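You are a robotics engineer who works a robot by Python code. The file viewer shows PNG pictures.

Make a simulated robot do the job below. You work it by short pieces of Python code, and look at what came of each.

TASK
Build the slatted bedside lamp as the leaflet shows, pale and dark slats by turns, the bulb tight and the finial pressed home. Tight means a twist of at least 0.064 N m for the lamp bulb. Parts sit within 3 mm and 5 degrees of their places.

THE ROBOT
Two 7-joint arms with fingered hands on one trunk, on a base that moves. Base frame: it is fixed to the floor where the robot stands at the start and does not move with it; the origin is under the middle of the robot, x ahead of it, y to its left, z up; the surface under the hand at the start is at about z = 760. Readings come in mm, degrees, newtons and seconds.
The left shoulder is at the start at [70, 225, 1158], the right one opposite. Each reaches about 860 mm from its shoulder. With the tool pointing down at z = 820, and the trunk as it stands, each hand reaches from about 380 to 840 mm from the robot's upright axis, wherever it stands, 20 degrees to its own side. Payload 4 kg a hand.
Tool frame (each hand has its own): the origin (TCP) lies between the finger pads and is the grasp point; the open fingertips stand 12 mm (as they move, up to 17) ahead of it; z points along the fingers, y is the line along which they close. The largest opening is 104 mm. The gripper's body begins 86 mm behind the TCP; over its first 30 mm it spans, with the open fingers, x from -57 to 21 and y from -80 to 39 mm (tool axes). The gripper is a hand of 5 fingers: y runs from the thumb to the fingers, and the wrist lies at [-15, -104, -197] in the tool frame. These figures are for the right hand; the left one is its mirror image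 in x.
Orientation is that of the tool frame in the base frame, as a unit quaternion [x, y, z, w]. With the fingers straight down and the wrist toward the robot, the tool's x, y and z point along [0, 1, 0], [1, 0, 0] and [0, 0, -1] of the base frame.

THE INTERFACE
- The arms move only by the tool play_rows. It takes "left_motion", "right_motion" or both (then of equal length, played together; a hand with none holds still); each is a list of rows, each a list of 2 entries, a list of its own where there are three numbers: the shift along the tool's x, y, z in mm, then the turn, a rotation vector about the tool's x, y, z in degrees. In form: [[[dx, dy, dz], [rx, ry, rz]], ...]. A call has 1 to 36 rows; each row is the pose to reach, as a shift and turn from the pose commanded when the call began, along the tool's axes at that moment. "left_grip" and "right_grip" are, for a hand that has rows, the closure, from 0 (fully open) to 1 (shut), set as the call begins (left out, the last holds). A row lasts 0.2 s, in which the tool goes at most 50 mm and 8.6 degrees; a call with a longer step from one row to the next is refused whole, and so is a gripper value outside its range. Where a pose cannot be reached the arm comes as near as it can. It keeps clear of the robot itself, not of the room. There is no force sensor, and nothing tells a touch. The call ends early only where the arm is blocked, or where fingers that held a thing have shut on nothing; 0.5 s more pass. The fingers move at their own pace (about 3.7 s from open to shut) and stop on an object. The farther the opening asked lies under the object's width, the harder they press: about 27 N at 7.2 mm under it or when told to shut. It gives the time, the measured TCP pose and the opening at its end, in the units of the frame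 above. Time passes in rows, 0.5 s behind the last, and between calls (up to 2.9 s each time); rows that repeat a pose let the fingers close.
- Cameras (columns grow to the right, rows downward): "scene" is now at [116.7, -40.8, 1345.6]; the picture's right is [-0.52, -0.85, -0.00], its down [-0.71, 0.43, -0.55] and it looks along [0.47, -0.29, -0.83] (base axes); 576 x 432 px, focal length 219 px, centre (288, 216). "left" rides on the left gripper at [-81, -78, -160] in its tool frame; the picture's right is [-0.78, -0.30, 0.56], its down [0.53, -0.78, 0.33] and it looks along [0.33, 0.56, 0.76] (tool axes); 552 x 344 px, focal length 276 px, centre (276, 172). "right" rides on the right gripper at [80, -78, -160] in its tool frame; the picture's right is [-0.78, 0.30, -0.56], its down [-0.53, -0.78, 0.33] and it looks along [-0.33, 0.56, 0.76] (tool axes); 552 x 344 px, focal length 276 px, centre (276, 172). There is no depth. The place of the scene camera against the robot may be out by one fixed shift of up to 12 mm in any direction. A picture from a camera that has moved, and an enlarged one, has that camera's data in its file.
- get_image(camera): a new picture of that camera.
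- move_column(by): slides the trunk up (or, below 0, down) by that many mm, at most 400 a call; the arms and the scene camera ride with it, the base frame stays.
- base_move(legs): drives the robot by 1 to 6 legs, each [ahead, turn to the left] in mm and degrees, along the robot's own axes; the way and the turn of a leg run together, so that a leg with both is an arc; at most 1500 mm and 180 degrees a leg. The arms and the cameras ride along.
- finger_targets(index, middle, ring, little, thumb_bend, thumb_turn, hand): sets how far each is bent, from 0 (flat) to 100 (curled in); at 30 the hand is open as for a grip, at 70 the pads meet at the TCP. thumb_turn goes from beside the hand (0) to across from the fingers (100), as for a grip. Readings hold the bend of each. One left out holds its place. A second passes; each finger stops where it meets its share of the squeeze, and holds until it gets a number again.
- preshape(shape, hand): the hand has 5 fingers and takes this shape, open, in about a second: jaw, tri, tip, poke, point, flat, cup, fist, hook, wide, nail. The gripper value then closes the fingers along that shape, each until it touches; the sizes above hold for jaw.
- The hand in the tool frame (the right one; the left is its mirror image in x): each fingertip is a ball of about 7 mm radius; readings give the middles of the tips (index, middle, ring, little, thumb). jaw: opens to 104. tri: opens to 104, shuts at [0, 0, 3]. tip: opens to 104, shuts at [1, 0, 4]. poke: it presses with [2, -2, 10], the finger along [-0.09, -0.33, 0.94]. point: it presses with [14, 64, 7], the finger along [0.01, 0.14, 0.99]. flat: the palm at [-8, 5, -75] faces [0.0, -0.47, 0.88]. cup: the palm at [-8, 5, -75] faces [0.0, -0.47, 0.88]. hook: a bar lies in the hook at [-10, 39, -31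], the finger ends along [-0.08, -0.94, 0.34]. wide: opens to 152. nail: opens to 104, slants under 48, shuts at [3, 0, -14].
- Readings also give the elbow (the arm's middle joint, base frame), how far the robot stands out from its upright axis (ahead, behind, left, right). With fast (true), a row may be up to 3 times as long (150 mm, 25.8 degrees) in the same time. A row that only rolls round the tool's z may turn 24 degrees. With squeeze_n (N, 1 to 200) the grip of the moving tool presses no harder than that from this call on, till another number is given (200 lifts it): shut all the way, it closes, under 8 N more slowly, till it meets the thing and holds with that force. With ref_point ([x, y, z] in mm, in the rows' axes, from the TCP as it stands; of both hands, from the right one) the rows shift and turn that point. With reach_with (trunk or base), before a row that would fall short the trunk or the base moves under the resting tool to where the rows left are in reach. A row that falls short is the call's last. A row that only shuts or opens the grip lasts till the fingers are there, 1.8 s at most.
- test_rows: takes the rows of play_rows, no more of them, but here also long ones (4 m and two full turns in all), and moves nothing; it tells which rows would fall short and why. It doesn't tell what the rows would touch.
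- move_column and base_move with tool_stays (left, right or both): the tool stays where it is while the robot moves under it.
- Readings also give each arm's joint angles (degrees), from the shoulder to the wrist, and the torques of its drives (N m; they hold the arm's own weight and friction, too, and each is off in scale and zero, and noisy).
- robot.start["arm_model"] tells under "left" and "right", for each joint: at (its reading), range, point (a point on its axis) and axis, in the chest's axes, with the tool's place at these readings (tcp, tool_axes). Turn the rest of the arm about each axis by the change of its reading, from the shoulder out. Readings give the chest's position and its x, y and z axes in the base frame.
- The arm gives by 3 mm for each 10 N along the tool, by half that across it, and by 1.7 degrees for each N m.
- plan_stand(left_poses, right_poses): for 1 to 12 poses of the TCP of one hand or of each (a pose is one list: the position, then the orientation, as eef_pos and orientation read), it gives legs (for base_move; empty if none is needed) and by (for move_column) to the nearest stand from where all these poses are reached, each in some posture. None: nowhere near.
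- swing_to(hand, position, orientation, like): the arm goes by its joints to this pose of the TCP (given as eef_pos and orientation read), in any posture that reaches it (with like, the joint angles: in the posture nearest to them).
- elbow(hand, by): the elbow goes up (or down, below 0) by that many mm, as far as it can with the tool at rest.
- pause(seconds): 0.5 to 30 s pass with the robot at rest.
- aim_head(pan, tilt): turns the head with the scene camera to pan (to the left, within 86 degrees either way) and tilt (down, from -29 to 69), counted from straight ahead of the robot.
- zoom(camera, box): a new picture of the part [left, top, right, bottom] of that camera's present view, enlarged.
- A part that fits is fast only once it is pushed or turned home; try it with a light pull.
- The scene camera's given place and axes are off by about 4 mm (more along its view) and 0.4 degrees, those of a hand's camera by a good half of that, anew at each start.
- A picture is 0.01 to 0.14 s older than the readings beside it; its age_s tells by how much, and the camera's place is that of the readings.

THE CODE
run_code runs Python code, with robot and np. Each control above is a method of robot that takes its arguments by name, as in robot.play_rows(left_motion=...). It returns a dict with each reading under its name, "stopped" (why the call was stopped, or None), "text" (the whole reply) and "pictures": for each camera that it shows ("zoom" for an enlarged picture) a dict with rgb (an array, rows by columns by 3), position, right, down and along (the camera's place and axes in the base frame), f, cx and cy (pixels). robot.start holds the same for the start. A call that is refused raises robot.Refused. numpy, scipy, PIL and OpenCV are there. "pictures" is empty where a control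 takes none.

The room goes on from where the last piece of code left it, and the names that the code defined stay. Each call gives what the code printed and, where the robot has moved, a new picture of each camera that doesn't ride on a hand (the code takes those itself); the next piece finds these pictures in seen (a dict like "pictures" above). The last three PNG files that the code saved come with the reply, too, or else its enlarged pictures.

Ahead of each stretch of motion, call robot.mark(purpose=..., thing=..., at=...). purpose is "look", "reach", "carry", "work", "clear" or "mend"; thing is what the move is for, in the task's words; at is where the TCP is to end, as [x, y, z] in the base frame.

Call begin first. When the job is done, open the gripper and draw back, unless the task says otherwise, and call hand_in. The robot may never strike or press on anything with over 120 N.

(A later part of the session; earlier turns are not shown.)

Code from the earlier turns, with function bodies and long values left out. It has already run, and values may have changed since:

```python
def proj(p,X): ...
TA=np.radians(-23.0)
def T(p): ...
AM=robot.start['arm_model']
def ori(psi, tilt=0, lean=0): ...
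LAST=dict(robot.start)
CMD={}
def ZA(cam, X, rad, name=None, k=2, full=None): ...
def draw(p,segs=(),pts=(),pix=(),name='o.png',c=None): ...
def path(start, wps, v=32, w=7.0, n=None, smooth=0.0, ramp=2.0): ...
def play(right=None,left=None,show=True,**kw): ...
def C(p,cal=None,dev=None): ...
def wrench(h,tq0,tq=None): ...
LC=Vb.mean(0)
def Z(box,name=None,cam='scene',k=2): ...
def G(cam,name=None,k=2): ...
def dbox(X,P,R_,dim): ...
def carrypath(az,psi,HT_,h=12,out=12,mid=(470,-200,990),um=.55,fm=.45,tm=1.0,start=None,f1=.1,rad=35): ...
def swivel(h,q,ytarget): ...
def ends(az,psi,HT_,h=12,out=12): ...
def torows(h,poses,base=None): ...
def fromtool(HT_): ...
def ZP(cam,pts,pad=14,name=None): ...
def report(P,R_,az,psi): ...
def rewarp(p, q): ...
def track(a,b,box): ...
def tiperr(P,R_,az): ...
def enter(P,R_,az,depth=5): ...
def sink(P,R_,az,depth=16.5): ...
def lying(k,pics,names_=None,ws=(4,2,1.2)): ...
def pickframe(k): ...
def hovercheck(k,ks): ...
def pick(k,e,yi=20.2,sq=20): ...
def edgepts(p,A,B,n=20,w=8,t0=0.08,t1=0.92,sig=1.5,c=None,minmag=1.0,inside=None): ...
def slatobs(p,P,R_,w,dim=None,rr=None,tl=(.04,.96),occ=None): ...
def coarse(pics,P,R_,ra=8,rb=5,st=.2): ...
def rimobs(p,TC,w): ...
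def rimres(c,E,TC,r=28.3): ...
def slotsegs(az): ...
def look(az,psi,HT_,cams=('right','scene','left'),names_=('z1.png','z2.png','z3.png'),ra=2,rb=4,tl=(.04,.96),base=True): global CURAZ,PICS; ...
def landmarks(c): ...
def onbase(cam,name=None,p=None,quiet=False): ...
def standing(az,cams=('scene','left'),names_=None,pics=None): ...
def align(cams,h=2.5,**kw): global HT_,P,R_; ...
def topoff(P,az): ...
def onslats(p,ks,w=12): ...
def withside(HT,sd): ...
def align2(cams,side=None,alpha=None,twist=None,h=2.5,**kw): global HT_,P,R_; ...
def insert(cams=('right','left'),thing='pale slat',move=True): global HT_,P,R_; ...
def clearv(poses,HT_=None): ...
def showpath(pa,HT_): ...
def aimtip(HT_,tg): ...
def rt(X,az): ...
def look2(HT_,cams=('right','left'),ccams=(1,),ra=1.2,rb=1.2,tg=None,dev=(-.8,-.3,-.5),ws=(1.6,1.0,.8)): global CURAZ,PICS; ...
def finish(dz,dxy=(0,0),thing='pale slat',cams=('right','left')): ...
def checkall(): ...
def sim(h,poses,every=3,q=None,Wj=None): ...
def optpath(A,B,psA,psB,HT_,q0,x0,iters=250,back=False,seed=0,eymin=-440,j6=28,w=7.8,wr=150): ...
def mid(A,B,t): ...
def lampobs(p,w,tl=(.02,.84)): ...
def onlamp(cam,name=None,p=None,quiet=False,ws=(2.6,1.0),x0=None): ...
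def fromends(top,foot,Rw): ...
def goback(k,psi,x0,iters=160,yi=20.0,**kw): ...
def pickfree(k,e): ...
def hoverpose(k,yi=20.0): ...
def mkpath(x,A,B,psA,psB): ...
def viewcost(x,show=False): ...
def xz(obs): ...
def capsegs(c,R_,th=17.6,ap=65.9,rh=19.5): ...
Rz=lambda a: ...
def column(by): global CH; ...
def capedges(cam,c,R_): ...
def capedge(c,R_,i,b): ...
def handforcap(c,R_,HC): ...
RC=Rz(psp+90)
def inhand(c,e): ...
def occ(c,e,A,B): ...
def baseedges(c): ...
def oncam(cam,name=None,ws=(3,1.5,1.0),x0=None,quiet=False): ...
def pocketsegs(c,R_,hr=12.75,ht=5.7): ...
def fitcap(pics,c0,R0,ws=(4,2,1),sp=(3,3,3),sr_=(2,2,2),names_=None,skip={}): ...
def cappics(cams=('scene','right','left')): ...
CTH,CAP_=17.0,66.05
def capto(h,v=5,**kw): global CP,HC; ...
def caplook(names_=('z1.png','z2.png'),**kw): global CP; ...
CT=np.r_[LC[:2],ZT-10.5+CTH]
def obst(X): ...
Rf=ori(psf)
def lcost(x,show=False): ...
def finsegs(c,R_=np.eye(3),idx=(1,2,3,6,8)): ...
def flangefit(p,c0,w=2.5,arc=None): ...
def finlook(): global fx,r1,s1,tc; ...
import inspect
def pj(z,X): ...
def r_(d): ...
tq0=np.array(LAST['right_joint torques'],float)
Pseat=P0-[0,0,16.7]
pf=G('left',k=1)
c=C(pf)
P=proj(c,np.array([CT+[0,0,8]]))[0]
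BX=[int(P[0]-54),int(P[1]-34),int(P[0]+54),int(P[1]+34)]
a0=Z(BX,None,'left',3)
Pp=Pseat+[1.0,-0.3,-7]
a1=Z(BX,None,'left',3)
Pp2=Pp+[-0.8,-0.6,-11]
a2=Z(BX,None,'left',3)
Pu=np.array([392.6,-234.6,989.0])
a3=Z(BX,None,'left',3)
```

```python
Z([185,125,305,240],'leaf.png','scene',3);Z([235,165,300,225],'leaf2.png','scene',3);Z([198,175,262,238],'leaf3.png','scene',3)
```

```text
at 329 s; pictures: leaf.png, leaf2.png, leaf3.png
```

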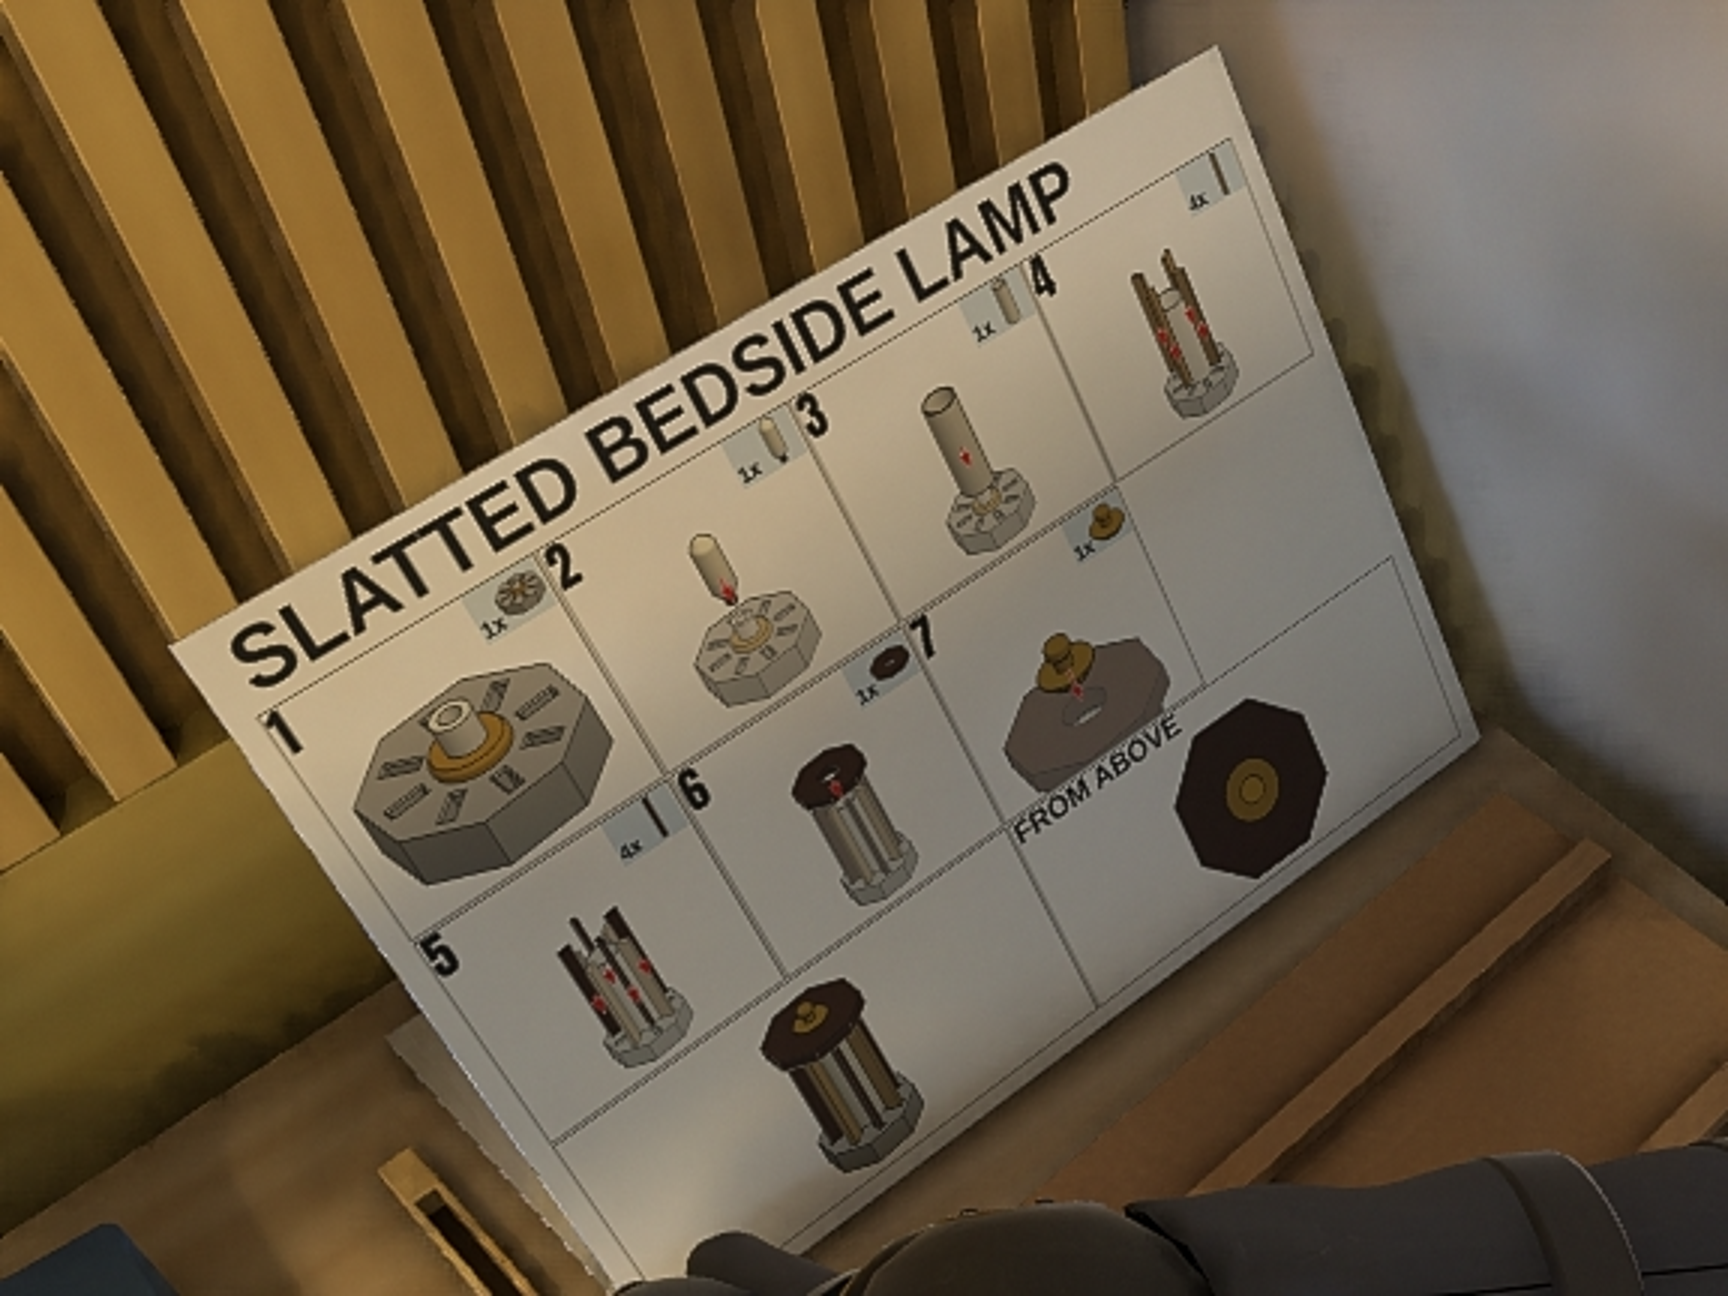

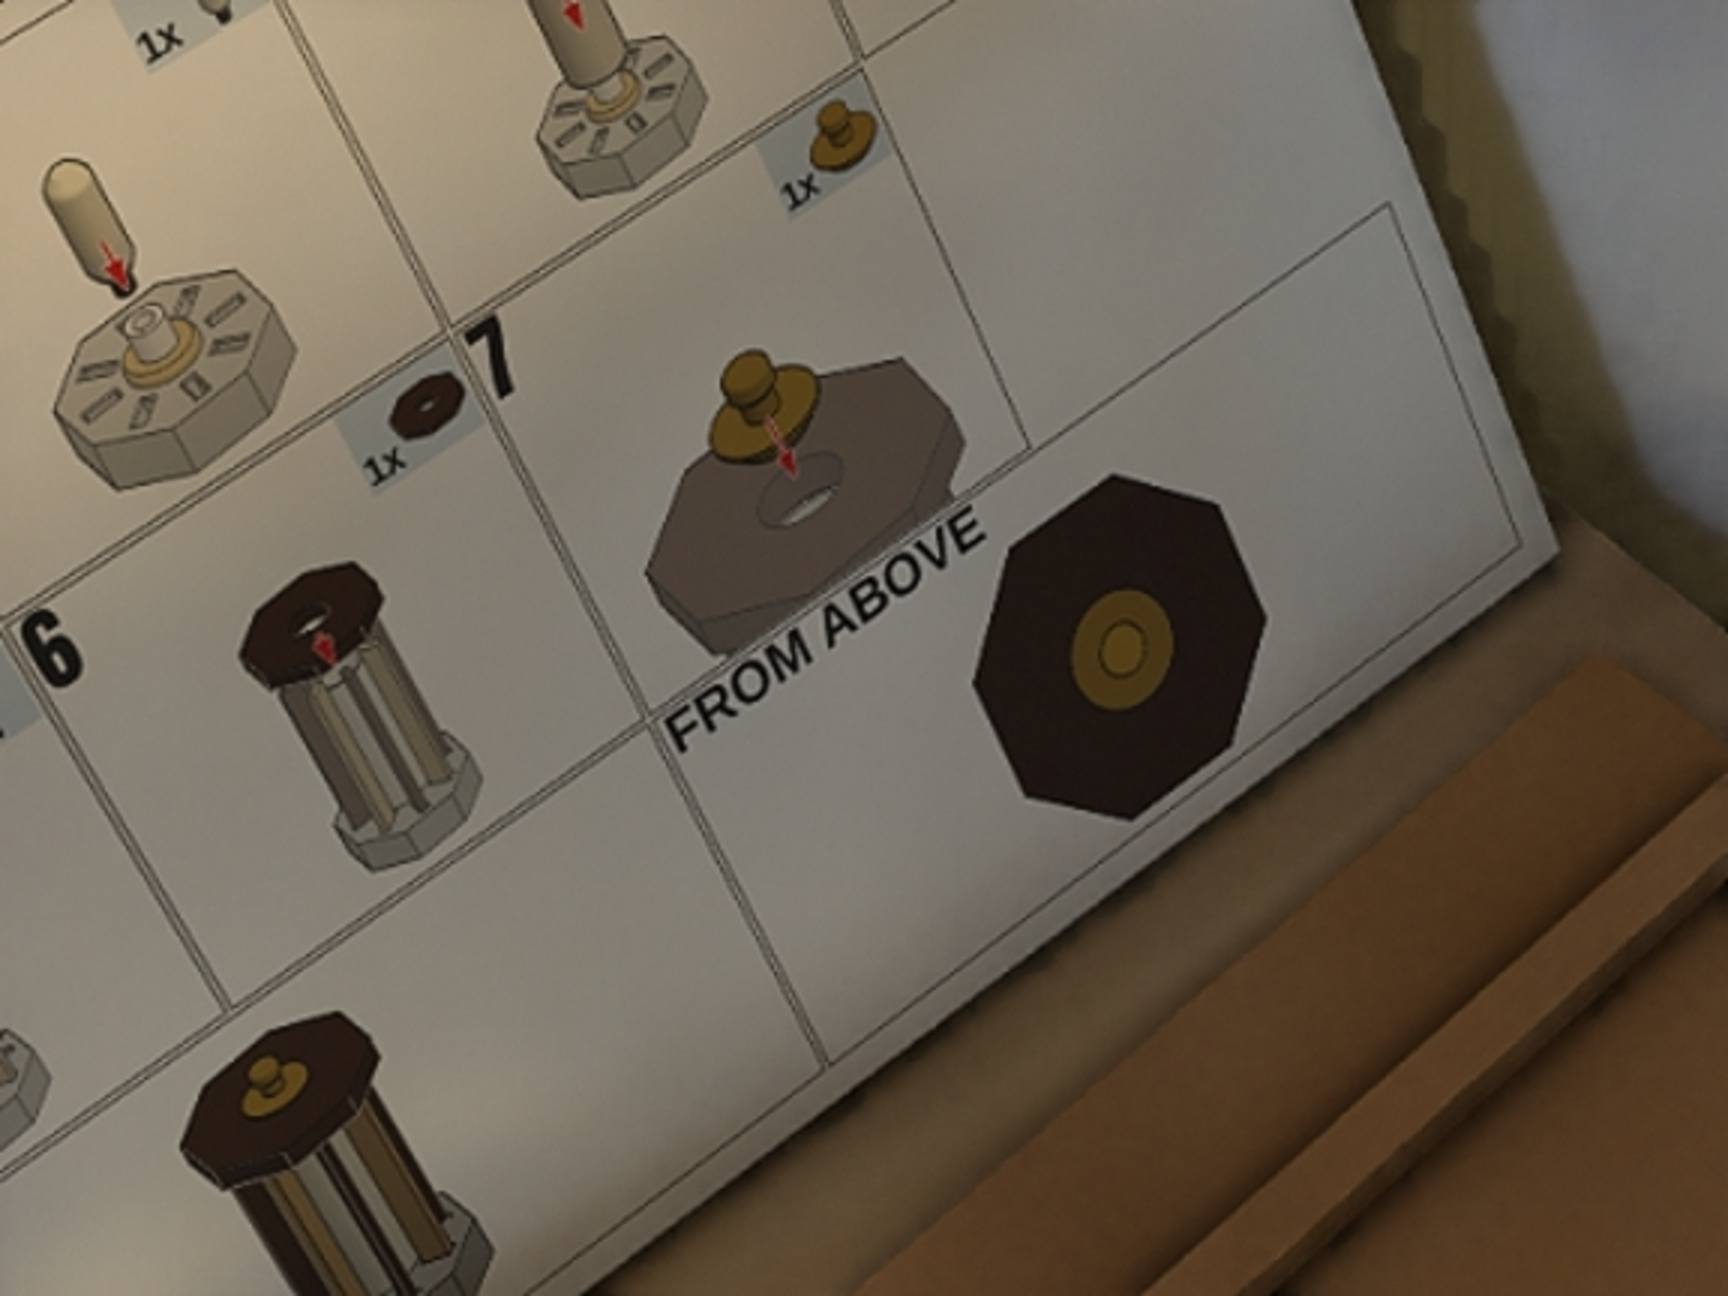

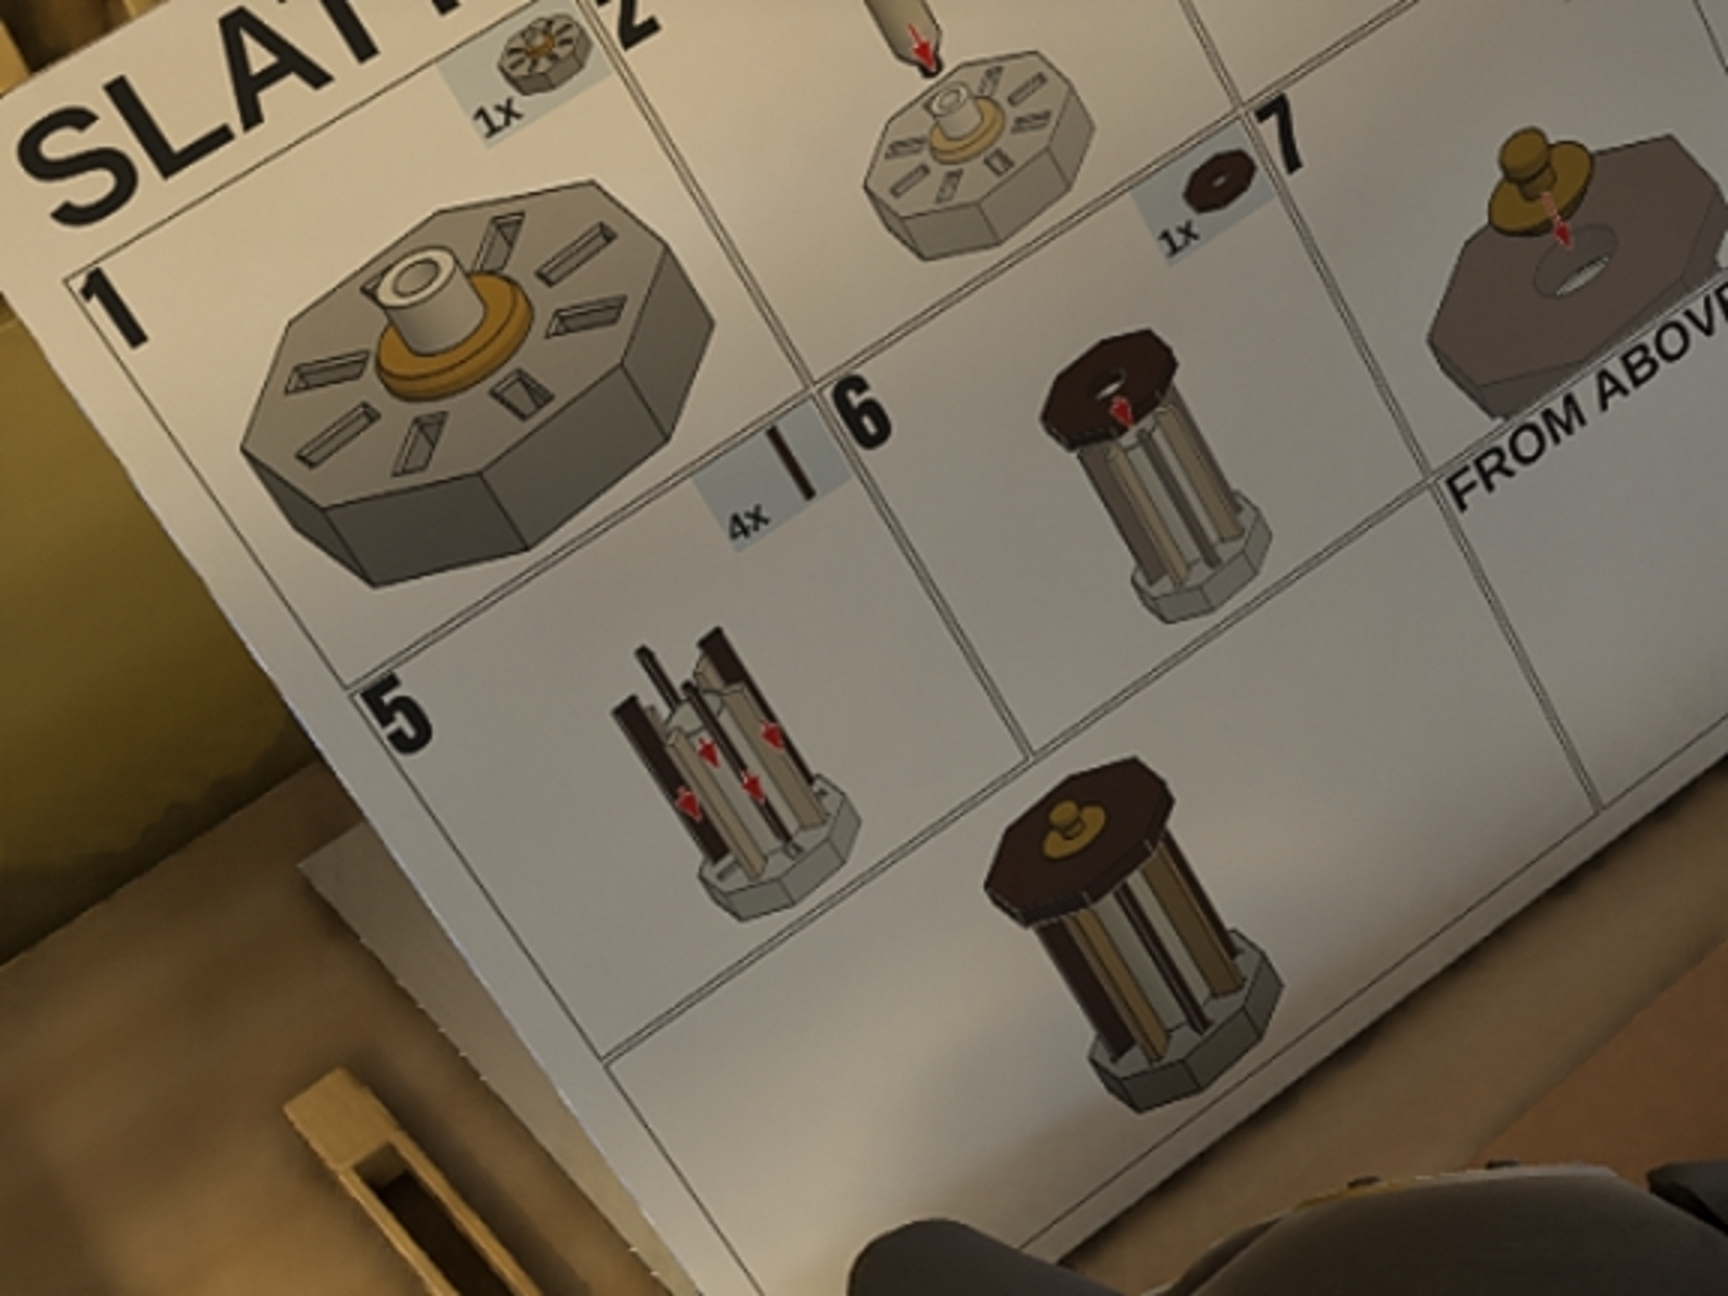

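```python
Pd=np.array([392.6,-235.0,975.0])
robot.mark(purpose='work',thing='finial and cap',at=[392.6,-234.8,982.0])
play(right=path(CMD['right'],[(np.array([392.8,-234.7,983]),Rf,2),(Pd,Rf,3)],ramp=1.0)+path((Pd,Rf),[(np.array([392.6,-234.8,982.0]),Rf,3.5)],ramp=1.0))
print(wrench('right',tq0),LAST['right_fingertips'])
oncam('left')
a3=Z(BX,None,'left',3)
draw(a3,finsegs(CT,idx=(2,3,8))+capsegs(CT,RC,CTH,CAP_),name='a1.png')
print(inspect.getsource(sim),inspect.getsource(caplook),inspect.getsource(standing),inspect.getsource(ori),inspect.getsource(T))
```

```text
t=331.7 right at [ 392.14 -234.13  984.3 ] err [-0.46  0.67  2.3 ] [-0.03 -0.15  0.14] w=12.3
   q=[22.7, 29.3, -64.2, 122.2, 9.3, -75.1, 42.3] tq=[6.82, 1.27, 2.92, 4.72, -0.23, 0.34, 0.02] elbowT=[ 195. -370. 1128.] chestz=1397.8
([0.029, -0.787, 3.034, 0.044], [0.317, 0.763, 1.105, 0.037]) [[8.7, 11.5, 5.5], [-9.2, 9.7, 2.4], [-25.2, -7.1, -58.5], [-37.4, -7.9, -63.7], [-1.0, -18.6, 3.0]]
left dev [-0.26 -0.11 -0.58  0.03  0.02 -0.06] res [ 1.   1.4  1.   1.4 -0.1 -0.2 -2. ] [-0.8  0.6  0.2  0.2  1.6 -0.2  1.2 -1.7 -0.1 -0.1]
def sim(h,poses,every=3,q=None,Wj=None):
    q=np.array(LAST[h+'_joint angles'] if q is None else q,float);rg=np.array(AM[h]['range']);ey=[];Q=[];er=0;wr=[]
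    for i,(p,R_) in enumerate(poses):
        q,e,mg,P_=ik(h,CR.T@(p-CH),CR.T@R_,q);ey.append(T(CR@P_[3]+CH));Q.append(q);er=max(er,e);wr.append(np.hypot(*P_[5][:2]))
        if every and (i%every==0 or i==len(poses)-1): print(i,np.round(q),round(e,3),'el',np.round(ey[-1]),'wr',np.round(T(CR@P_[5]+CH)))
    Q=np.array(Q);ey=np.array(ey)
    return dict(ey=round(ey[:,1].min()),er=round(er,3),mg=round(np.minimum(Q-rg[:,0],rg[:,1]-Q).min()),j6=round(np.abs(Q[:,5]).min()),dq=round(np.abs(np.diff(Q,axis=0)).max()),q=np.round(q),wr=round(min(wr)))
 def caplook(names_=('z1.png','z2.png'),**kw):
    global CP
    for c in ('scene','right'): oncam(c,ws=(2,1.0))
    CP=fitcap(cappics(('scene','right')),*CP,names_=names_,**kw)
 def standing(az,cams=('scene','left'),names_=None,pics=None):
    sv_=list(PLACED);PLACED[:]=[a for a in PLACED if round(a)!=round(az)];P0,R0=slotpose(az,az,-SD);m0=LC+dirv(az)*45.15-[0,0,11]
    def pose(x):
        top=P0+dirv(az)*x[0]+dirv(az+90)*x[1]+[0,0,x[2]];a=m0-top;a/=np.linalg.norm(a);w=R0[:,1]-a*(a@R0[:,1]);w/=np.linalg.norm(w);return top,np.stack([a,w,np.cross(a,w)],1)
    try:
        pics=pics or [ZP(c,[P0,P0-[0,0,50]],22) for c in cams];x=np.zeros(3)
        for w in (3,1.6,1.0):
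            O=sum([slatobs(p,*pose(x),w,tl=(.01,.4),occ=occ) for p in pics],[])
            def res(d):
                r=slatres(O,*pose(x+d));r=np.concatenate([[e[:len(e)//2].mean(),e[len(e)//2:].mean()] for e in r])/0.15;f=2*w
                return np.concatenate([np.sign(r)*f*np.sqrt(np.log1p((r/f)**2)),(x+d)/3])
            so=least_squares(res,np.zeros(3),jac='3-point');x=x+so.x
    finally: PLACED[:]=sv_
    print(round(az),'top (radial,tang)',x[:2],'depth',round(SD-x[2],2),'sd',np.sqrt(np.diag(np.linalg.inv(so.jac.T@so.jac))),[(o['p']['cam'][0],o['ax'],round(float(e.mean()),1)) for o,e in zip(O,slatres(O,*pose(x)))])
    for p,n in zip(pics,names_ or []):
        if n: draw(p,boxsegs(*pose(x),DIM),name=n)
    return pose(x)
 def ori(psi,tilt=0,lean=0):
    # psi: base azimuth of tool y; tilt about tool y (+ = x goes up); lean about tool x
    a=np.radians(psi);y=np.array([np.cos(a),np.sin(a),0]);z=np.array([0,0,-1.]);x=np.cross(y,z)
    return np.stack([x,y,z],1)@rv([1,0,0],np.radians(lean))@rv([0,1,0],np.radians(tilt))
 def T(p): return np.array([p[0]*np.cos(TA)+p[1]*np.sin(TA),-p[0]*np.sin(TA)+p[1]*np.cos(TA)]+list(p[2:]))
at 332 s; pictures: scene, a1.png
```

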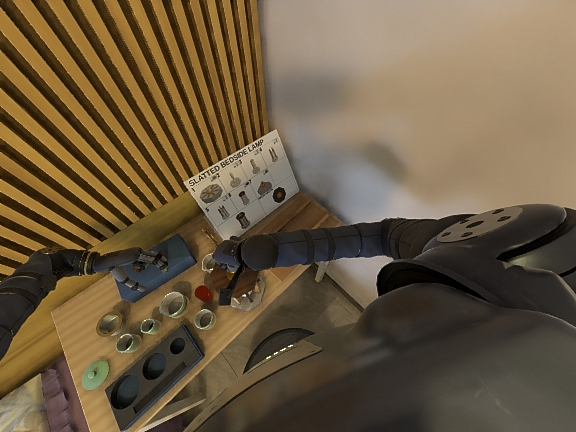

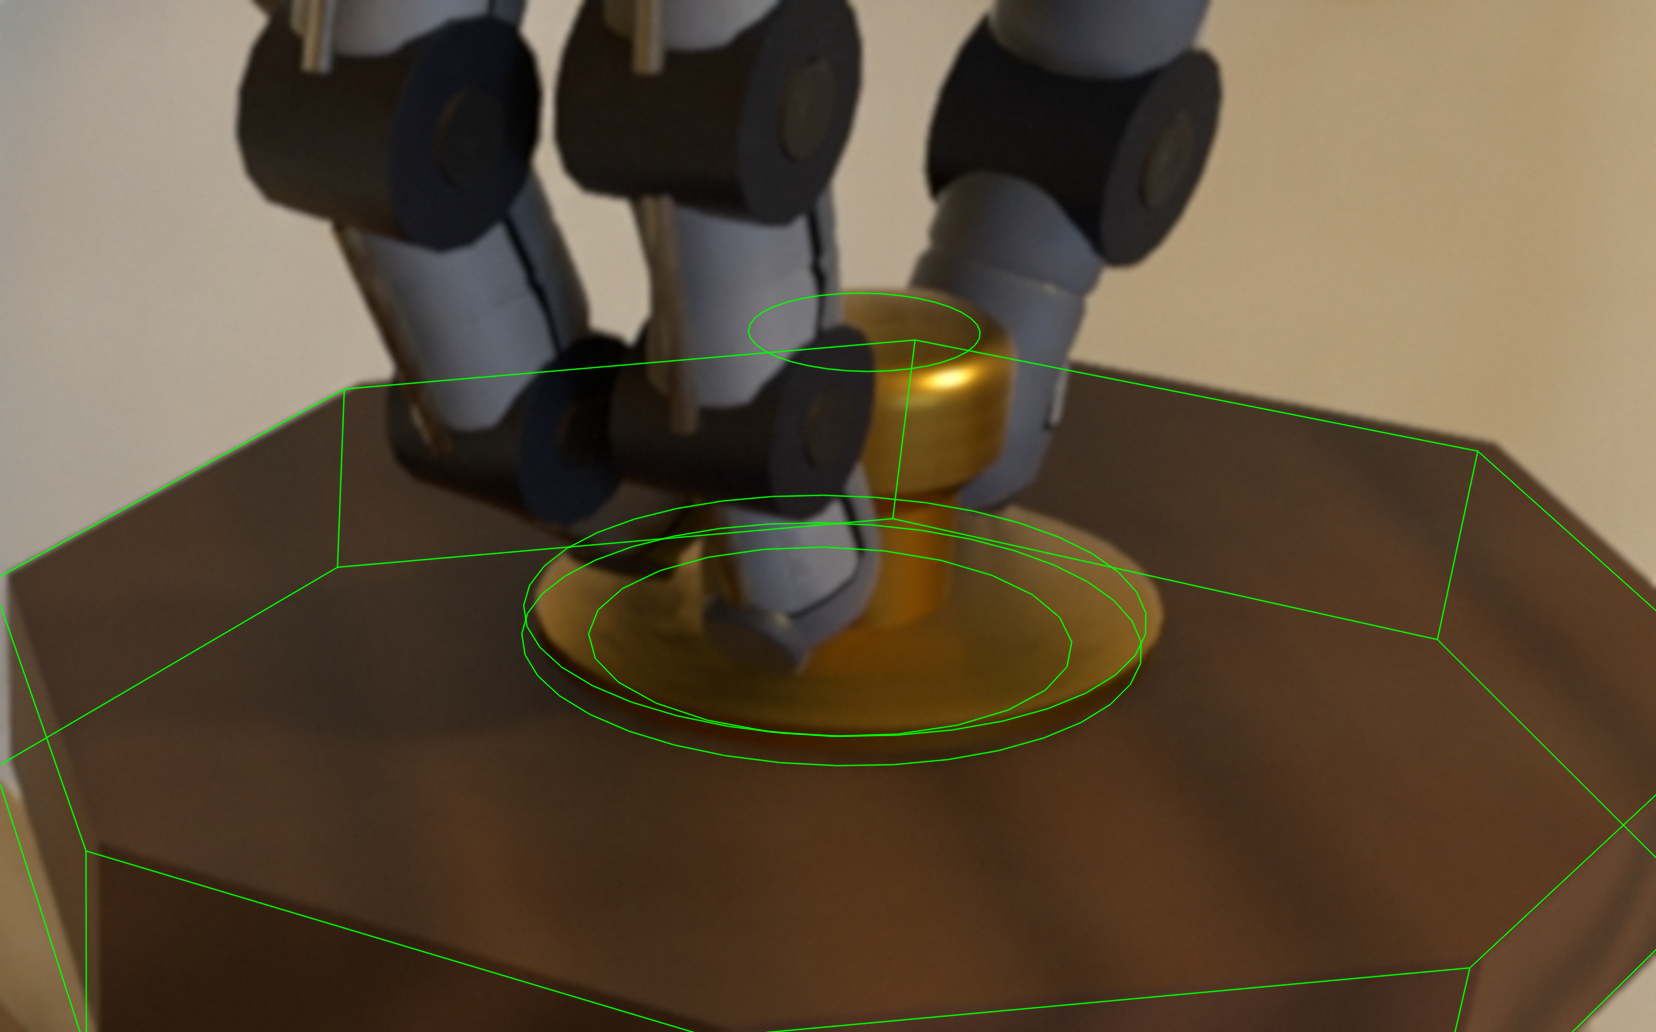

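```python
print(AM['right']['range'],np.degrees(TA),T(CT))
p0=np.array([392.9,-234.8,0])
first=[(p0+[0,0,z],Rf) for z in (983.2,984,985.2,987,990.5,996)]
for end,Re in (([350,-330,1080],ori(-15,0,-20)),([350,-330,1080],ori(-15,0,20)),([370,-350,1070],ori(-20,0,-25)),([340,-350,1060],ori(-25,0,-25))):
    W=first+path(first[-1],[(p0+[0,0,1035],Rf,16),(np.array(end,float),Re)],v=26,smooth=1,ramp=1.5)
    print(end,Re[:,2],len(W),sim('right',W,0),T(np.array(end,float)))
    try: print(clearv(W[8:]))
    except Exception as e: print(e)
```

```text
[[-66.0, 170.0], [-23.0, 147.0], [-147.0, 147.0], [2.0, 144.0], [-164.0, 164.0], [-115.0, 115.0], [-172.0, 172.0]] -23.0 [451.36 -60.43 967.33]
[350, -330, 1080] [ 0.33 -0.09 -0.94] 15 {'ey': -455, 'er': np.float64(0.0), 'mg': 3, 'j6': 64, 'dq': 5, 'q': array([ 12.,  52., -52., 141.,  -4., -64.,  56.]), 'wr': 308} [ 451.12 -167.01 1080.  ]
{'hand-tube': array([ 70.34,  81.59,  92.07, 104.71, 119.21, 131.86, 139.67]), 'hand-base': array([222.69, 233.5 , 241.59, 248.86, 256.63, 263.74, 268.3 ]), 'hand-wall': array([402.98, 391.64, 372.91, 352.47, 333.3 , 318.6 , 310.16]), 'hand-leaf': array([284.86, 293.58, 294.32, 284.69, 291.37, 296.74, 299.93]), 'hand-fin': array([247.87, 253.06, 253.97, 255.04, 257.84, 261.24, 263.7 ]), 'hand-table': array([252.82, 263.63, 271.72, 278.99, 286.09, 291.74, 295.08]), 'hand-can': array([207.59, 224.17, 243.62, 264.78, 286.07, 303.33, 313.61]), 'hand-jug': array([226.14, 239.75, 253.33, 268.2 , 283.82, 296.92, 304.91]), 'hand-slats': array([ 54.56,  65.35,  74.58,  82.18,  93.41, 104.39, 111.49]), 'hand-cup': array([233.97, 251.22, 271.75, 293.92, 315.97, 330.53, 339.18]), 'hand-left': array([227.  , 241.19, 263.98, 289.54, 313.86, 332.87, 344.08]), 'hand-holder': array([266.23, 273.35, 277.9 , 283.41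, 290.7 , 295.64, 297.93]), 'hand-cap': array([47.99, 58.8 , 66.89, 74.16, 83.08, 92.56, 98.93])}
[350, -330, 1080] [-0.33  0.09 -0.94] 15 {'ey': -404, 'er': np.float64(0.0), 'mg': 12, 'j6': 75, 'dq': 6, 'q': array([  36.,   34.,  -47.,  125.,   42., -103.,   41.]), 'wr': 312} [ 451.12 -167.01 1080.  ]
{'hand-tube': array([ 70.35,  81.13,  89.5 ,  99.22, 111.83, 123.76, 131.42]), 'hand-base': array([222.68, 233.47, 241.54, 248.81, 256.05, 262.25, 266.38]), 'hand-wall': array([403.87, 395.74, 381.78, 365.68, 349.65, 336.66, 328.91]), 'hand-leaf': array([284.02, 289.54, 286.34, 275.92, 279.38, 282.28, 283.8 ]), 'hand-fin': array([248.42, 255.83, 258.25, 257.88, 259.66, 262.53, 264.78]), 'hand-table': array([252.81, 263.6 , 271.66, 278.94, 286.07, 291.77, 295.14]), 'hand-can': array([207.05, 221.61, 237.76, 255.44, 273.57, 288.49, 297.46]), 'hand-jug': array([225.58, 237.14, 247.24, 258.26, 270.29, 280.69, 287.15]), 'hand-slats': array([ 54.48,  65.44,  73.43,  80.74,  89.36,  99.31, 106.2 ]), 'hand-cup': array([233.43, 248.62, 265.83, 284.47, 303.32, 318.67, 327.85]), 'hand-left': array([226.79, 240.11, 261.36, 285.17, 308.42, 326.87, 337.73]), 'hand-holder': array([265.68, 270.6 , 271.32, 272.45, 275.5 , 279.2 , 281.86]), 'hand-cap': array([47.98, 58.77, 66.84, 74.11, 81.35, 88.47, 93.88])}
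[370, -350, 1070] [ 0.4  -0.14 -0.91] 15 {'ey': -443, 'er': np.float64(0.001), 'mg': 8, 'j6': 61, 'dq': 6, 'q': array([ 10.,  49., -51., 136., -14., -61.,  61.]), 'wr': 310} [ 477.34 -177.61 1070.  ]
{'hand-tube': array([ 71.3 ,  80.55,  88.36,  98.94, 112.28, 124.65, 132.59]), 'hand-base': array([223.66, 232.53, 237.81, 242.29, 247.58, 253.06, 256.84]), 'hand-wall': array([402.27, 389.73, 371.05, 351.87, 334.22, 320.82, 313.12]), 'hand-leaf': array([285.04, 283.09, 269.57, 270.93, 272.49, 273.9 , 274.79]), 'hand-fin': array([248.29, 250.81, 248.5 , 246.76, 247.08, 248.8 , 250.42]), 'hand-table': array([253.79, 262.66, 267.94, 272.42, 276.86, 280.48, 282.68]), 'hand-can': array([208.98, 225.15, 243.68, 264.02, 284.98, 300.7 , 308.24]), 'hand-jug': array([227.14, 238.75, 249.62, 261.93, 275.55, 287.5 , 295.02]), 'hand-slats': array([ 55.55,  64.7 ,  69.73,  75.51,  85.58,  96.44, 103.81]), 'hand-cup': array([235.67, 253.45, 274.28, 294.86, 311.64, 325.56, 334.05]), 'hand-left': array([228.16, 244.54, 269.04, 295.64, 320.76, 341.  , 348.15]), 'hand-holder': array([266.72, 271.36, 272.96, 276.03, 275.86, 276.07, 276.68]), 'hand-cap': array([48.96, 57.83, 63.11, 67.59, 74.54, 83.37, 89.75])}
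[340, -350, 1060] [ 0.38 -0.18 -0.91] 15 {'ey': -445, 'er': np.float64(0.001), 'mg': 5, 'j6': 65, 'dq': 8, 'q': array([  5.,  51., -52., 139., -22., -65.,  67.]), 'wr': 297} [ 449.73 -189.33 1060.  ]
{'hand-tube': array([ 71.95,  80.09,  87.54,  98.51, 112.43, 125.37, 133.74]), 'hand-base': array([224.27, 231.44, 234.51, 237.11, 241.33, 246.14, 249.63]), 'hand-wall': array([401.87, 388.79, 370.56, 352.6 , 336.29, 323.96, 316.88]), 'hand-leaf': array([286.47, 286.91, 276.31, 281.47, 286.8 , 291.09, 293.44]), 'hand-fin': array([248.56, 249.07, 244.55, 240.93, 239.44, 239.74, 240.5 ]), 'hand-table': array([254.4 , 261.57, 264.64, 267.01, 269.42, 271.43, 272.68]), 'hand-can': array([210.17, 226.6 , 245.47, 266.25, 287.87, 306.04, 314.96]), 'hand-jug': array([228.27, 239.78, 250.92, 263.87, 278.41, 291.36, 299.64]), 'hand-slats': array([ 56.1 ,  63.6 ,  67.42,  72.83,  83.65,  95.23, 103.05]), 'hand-cup': array([236.7 , 254.21, 274.47, 295.72, 312.55, 326.66, 335.37]), 'hand-left': array([229.42, 248.6 , 275.94, 304.79, 332.52, 346.57, 352.84]), 'hand-holder': array([267.13, 270.23, 270.29, 272.2 , 275.75, 276.  , 276.65]), 'hand-cap': array([49.57, 56.74, 59.81, 62.87, 70.97, 81.01, 88.18])}
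at 332 s; pictures: none, as the robot has not moved
```

```python
end=np.array([365,-360,1070.]);Re=ori(-18,0,-5)
W=first+path(first[-1],[(p0+[0,0,1035],Rf,16),(end,Re)],v=26,smooth=1,ramp=1.5)
s=sim('right',W,0);print(s);assert s['ey']>-465 and s['mg']>5
robot.mark(purpose='clear',thing='finial',at=end.tolist())
play(right=W,right_grip=0.2)
for c in ('scene','left','right'):
    try: oncam(c)
    except Exception as e: print(c,e)
mid_=LC+[0,0,85]
ZA('left',mid_,135,'fl.png',k=3);ZA('right',mid_,135,'fr.png',k=3);ZA('scene',mid_,130,'fs.png',k=3)
```

```text
{'ey': -445, 'er': np.float64(0.001), 'mg': 10, 'j6': 75, 'dq': 3, 'q': array([ 24.,  46., -48., 134.,  20., -77.,  47.]), 'wr': 312}
t=335.5 right at [ 365.51 -360.41 1070.62] err [ 0.51 -0.41  0.62] [0.32 0.07 0.18] w=80.9
   q=[23.8, 46.4, -47.5, 133.6, 20.6, -76.9, 46.9] tq=[8.95, 4.2, 4.43, 4.05, -0.65, 0.51, -0.01] elbowT=[ 168. -447. 1186.] chestz=1397.5
scene dev [ 0.3   0.42 -0.32 -0.02 -0.03  0.02] res [-0.1 -1.2 -0.3  0.6] [ 0.1  0.4 -0.8  0.6 -0.7  0.7 -0.5 -0.2]
left dev [ 1.15  0.13 -1.22  0.09 -0.14  0.09] res [ 0.5  1.3  1.4  1.  -1.3  0.9 -1.9] [-0.   0.6  0.4 -0.2  0.8 -1.1  0.4 -1.9  0.2 -0.4]
right dev [0. 0. 0. 0. 0. 0.] res [] []
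at 335 s; pictures: scene, fl.png, fr.png, fs.png
```

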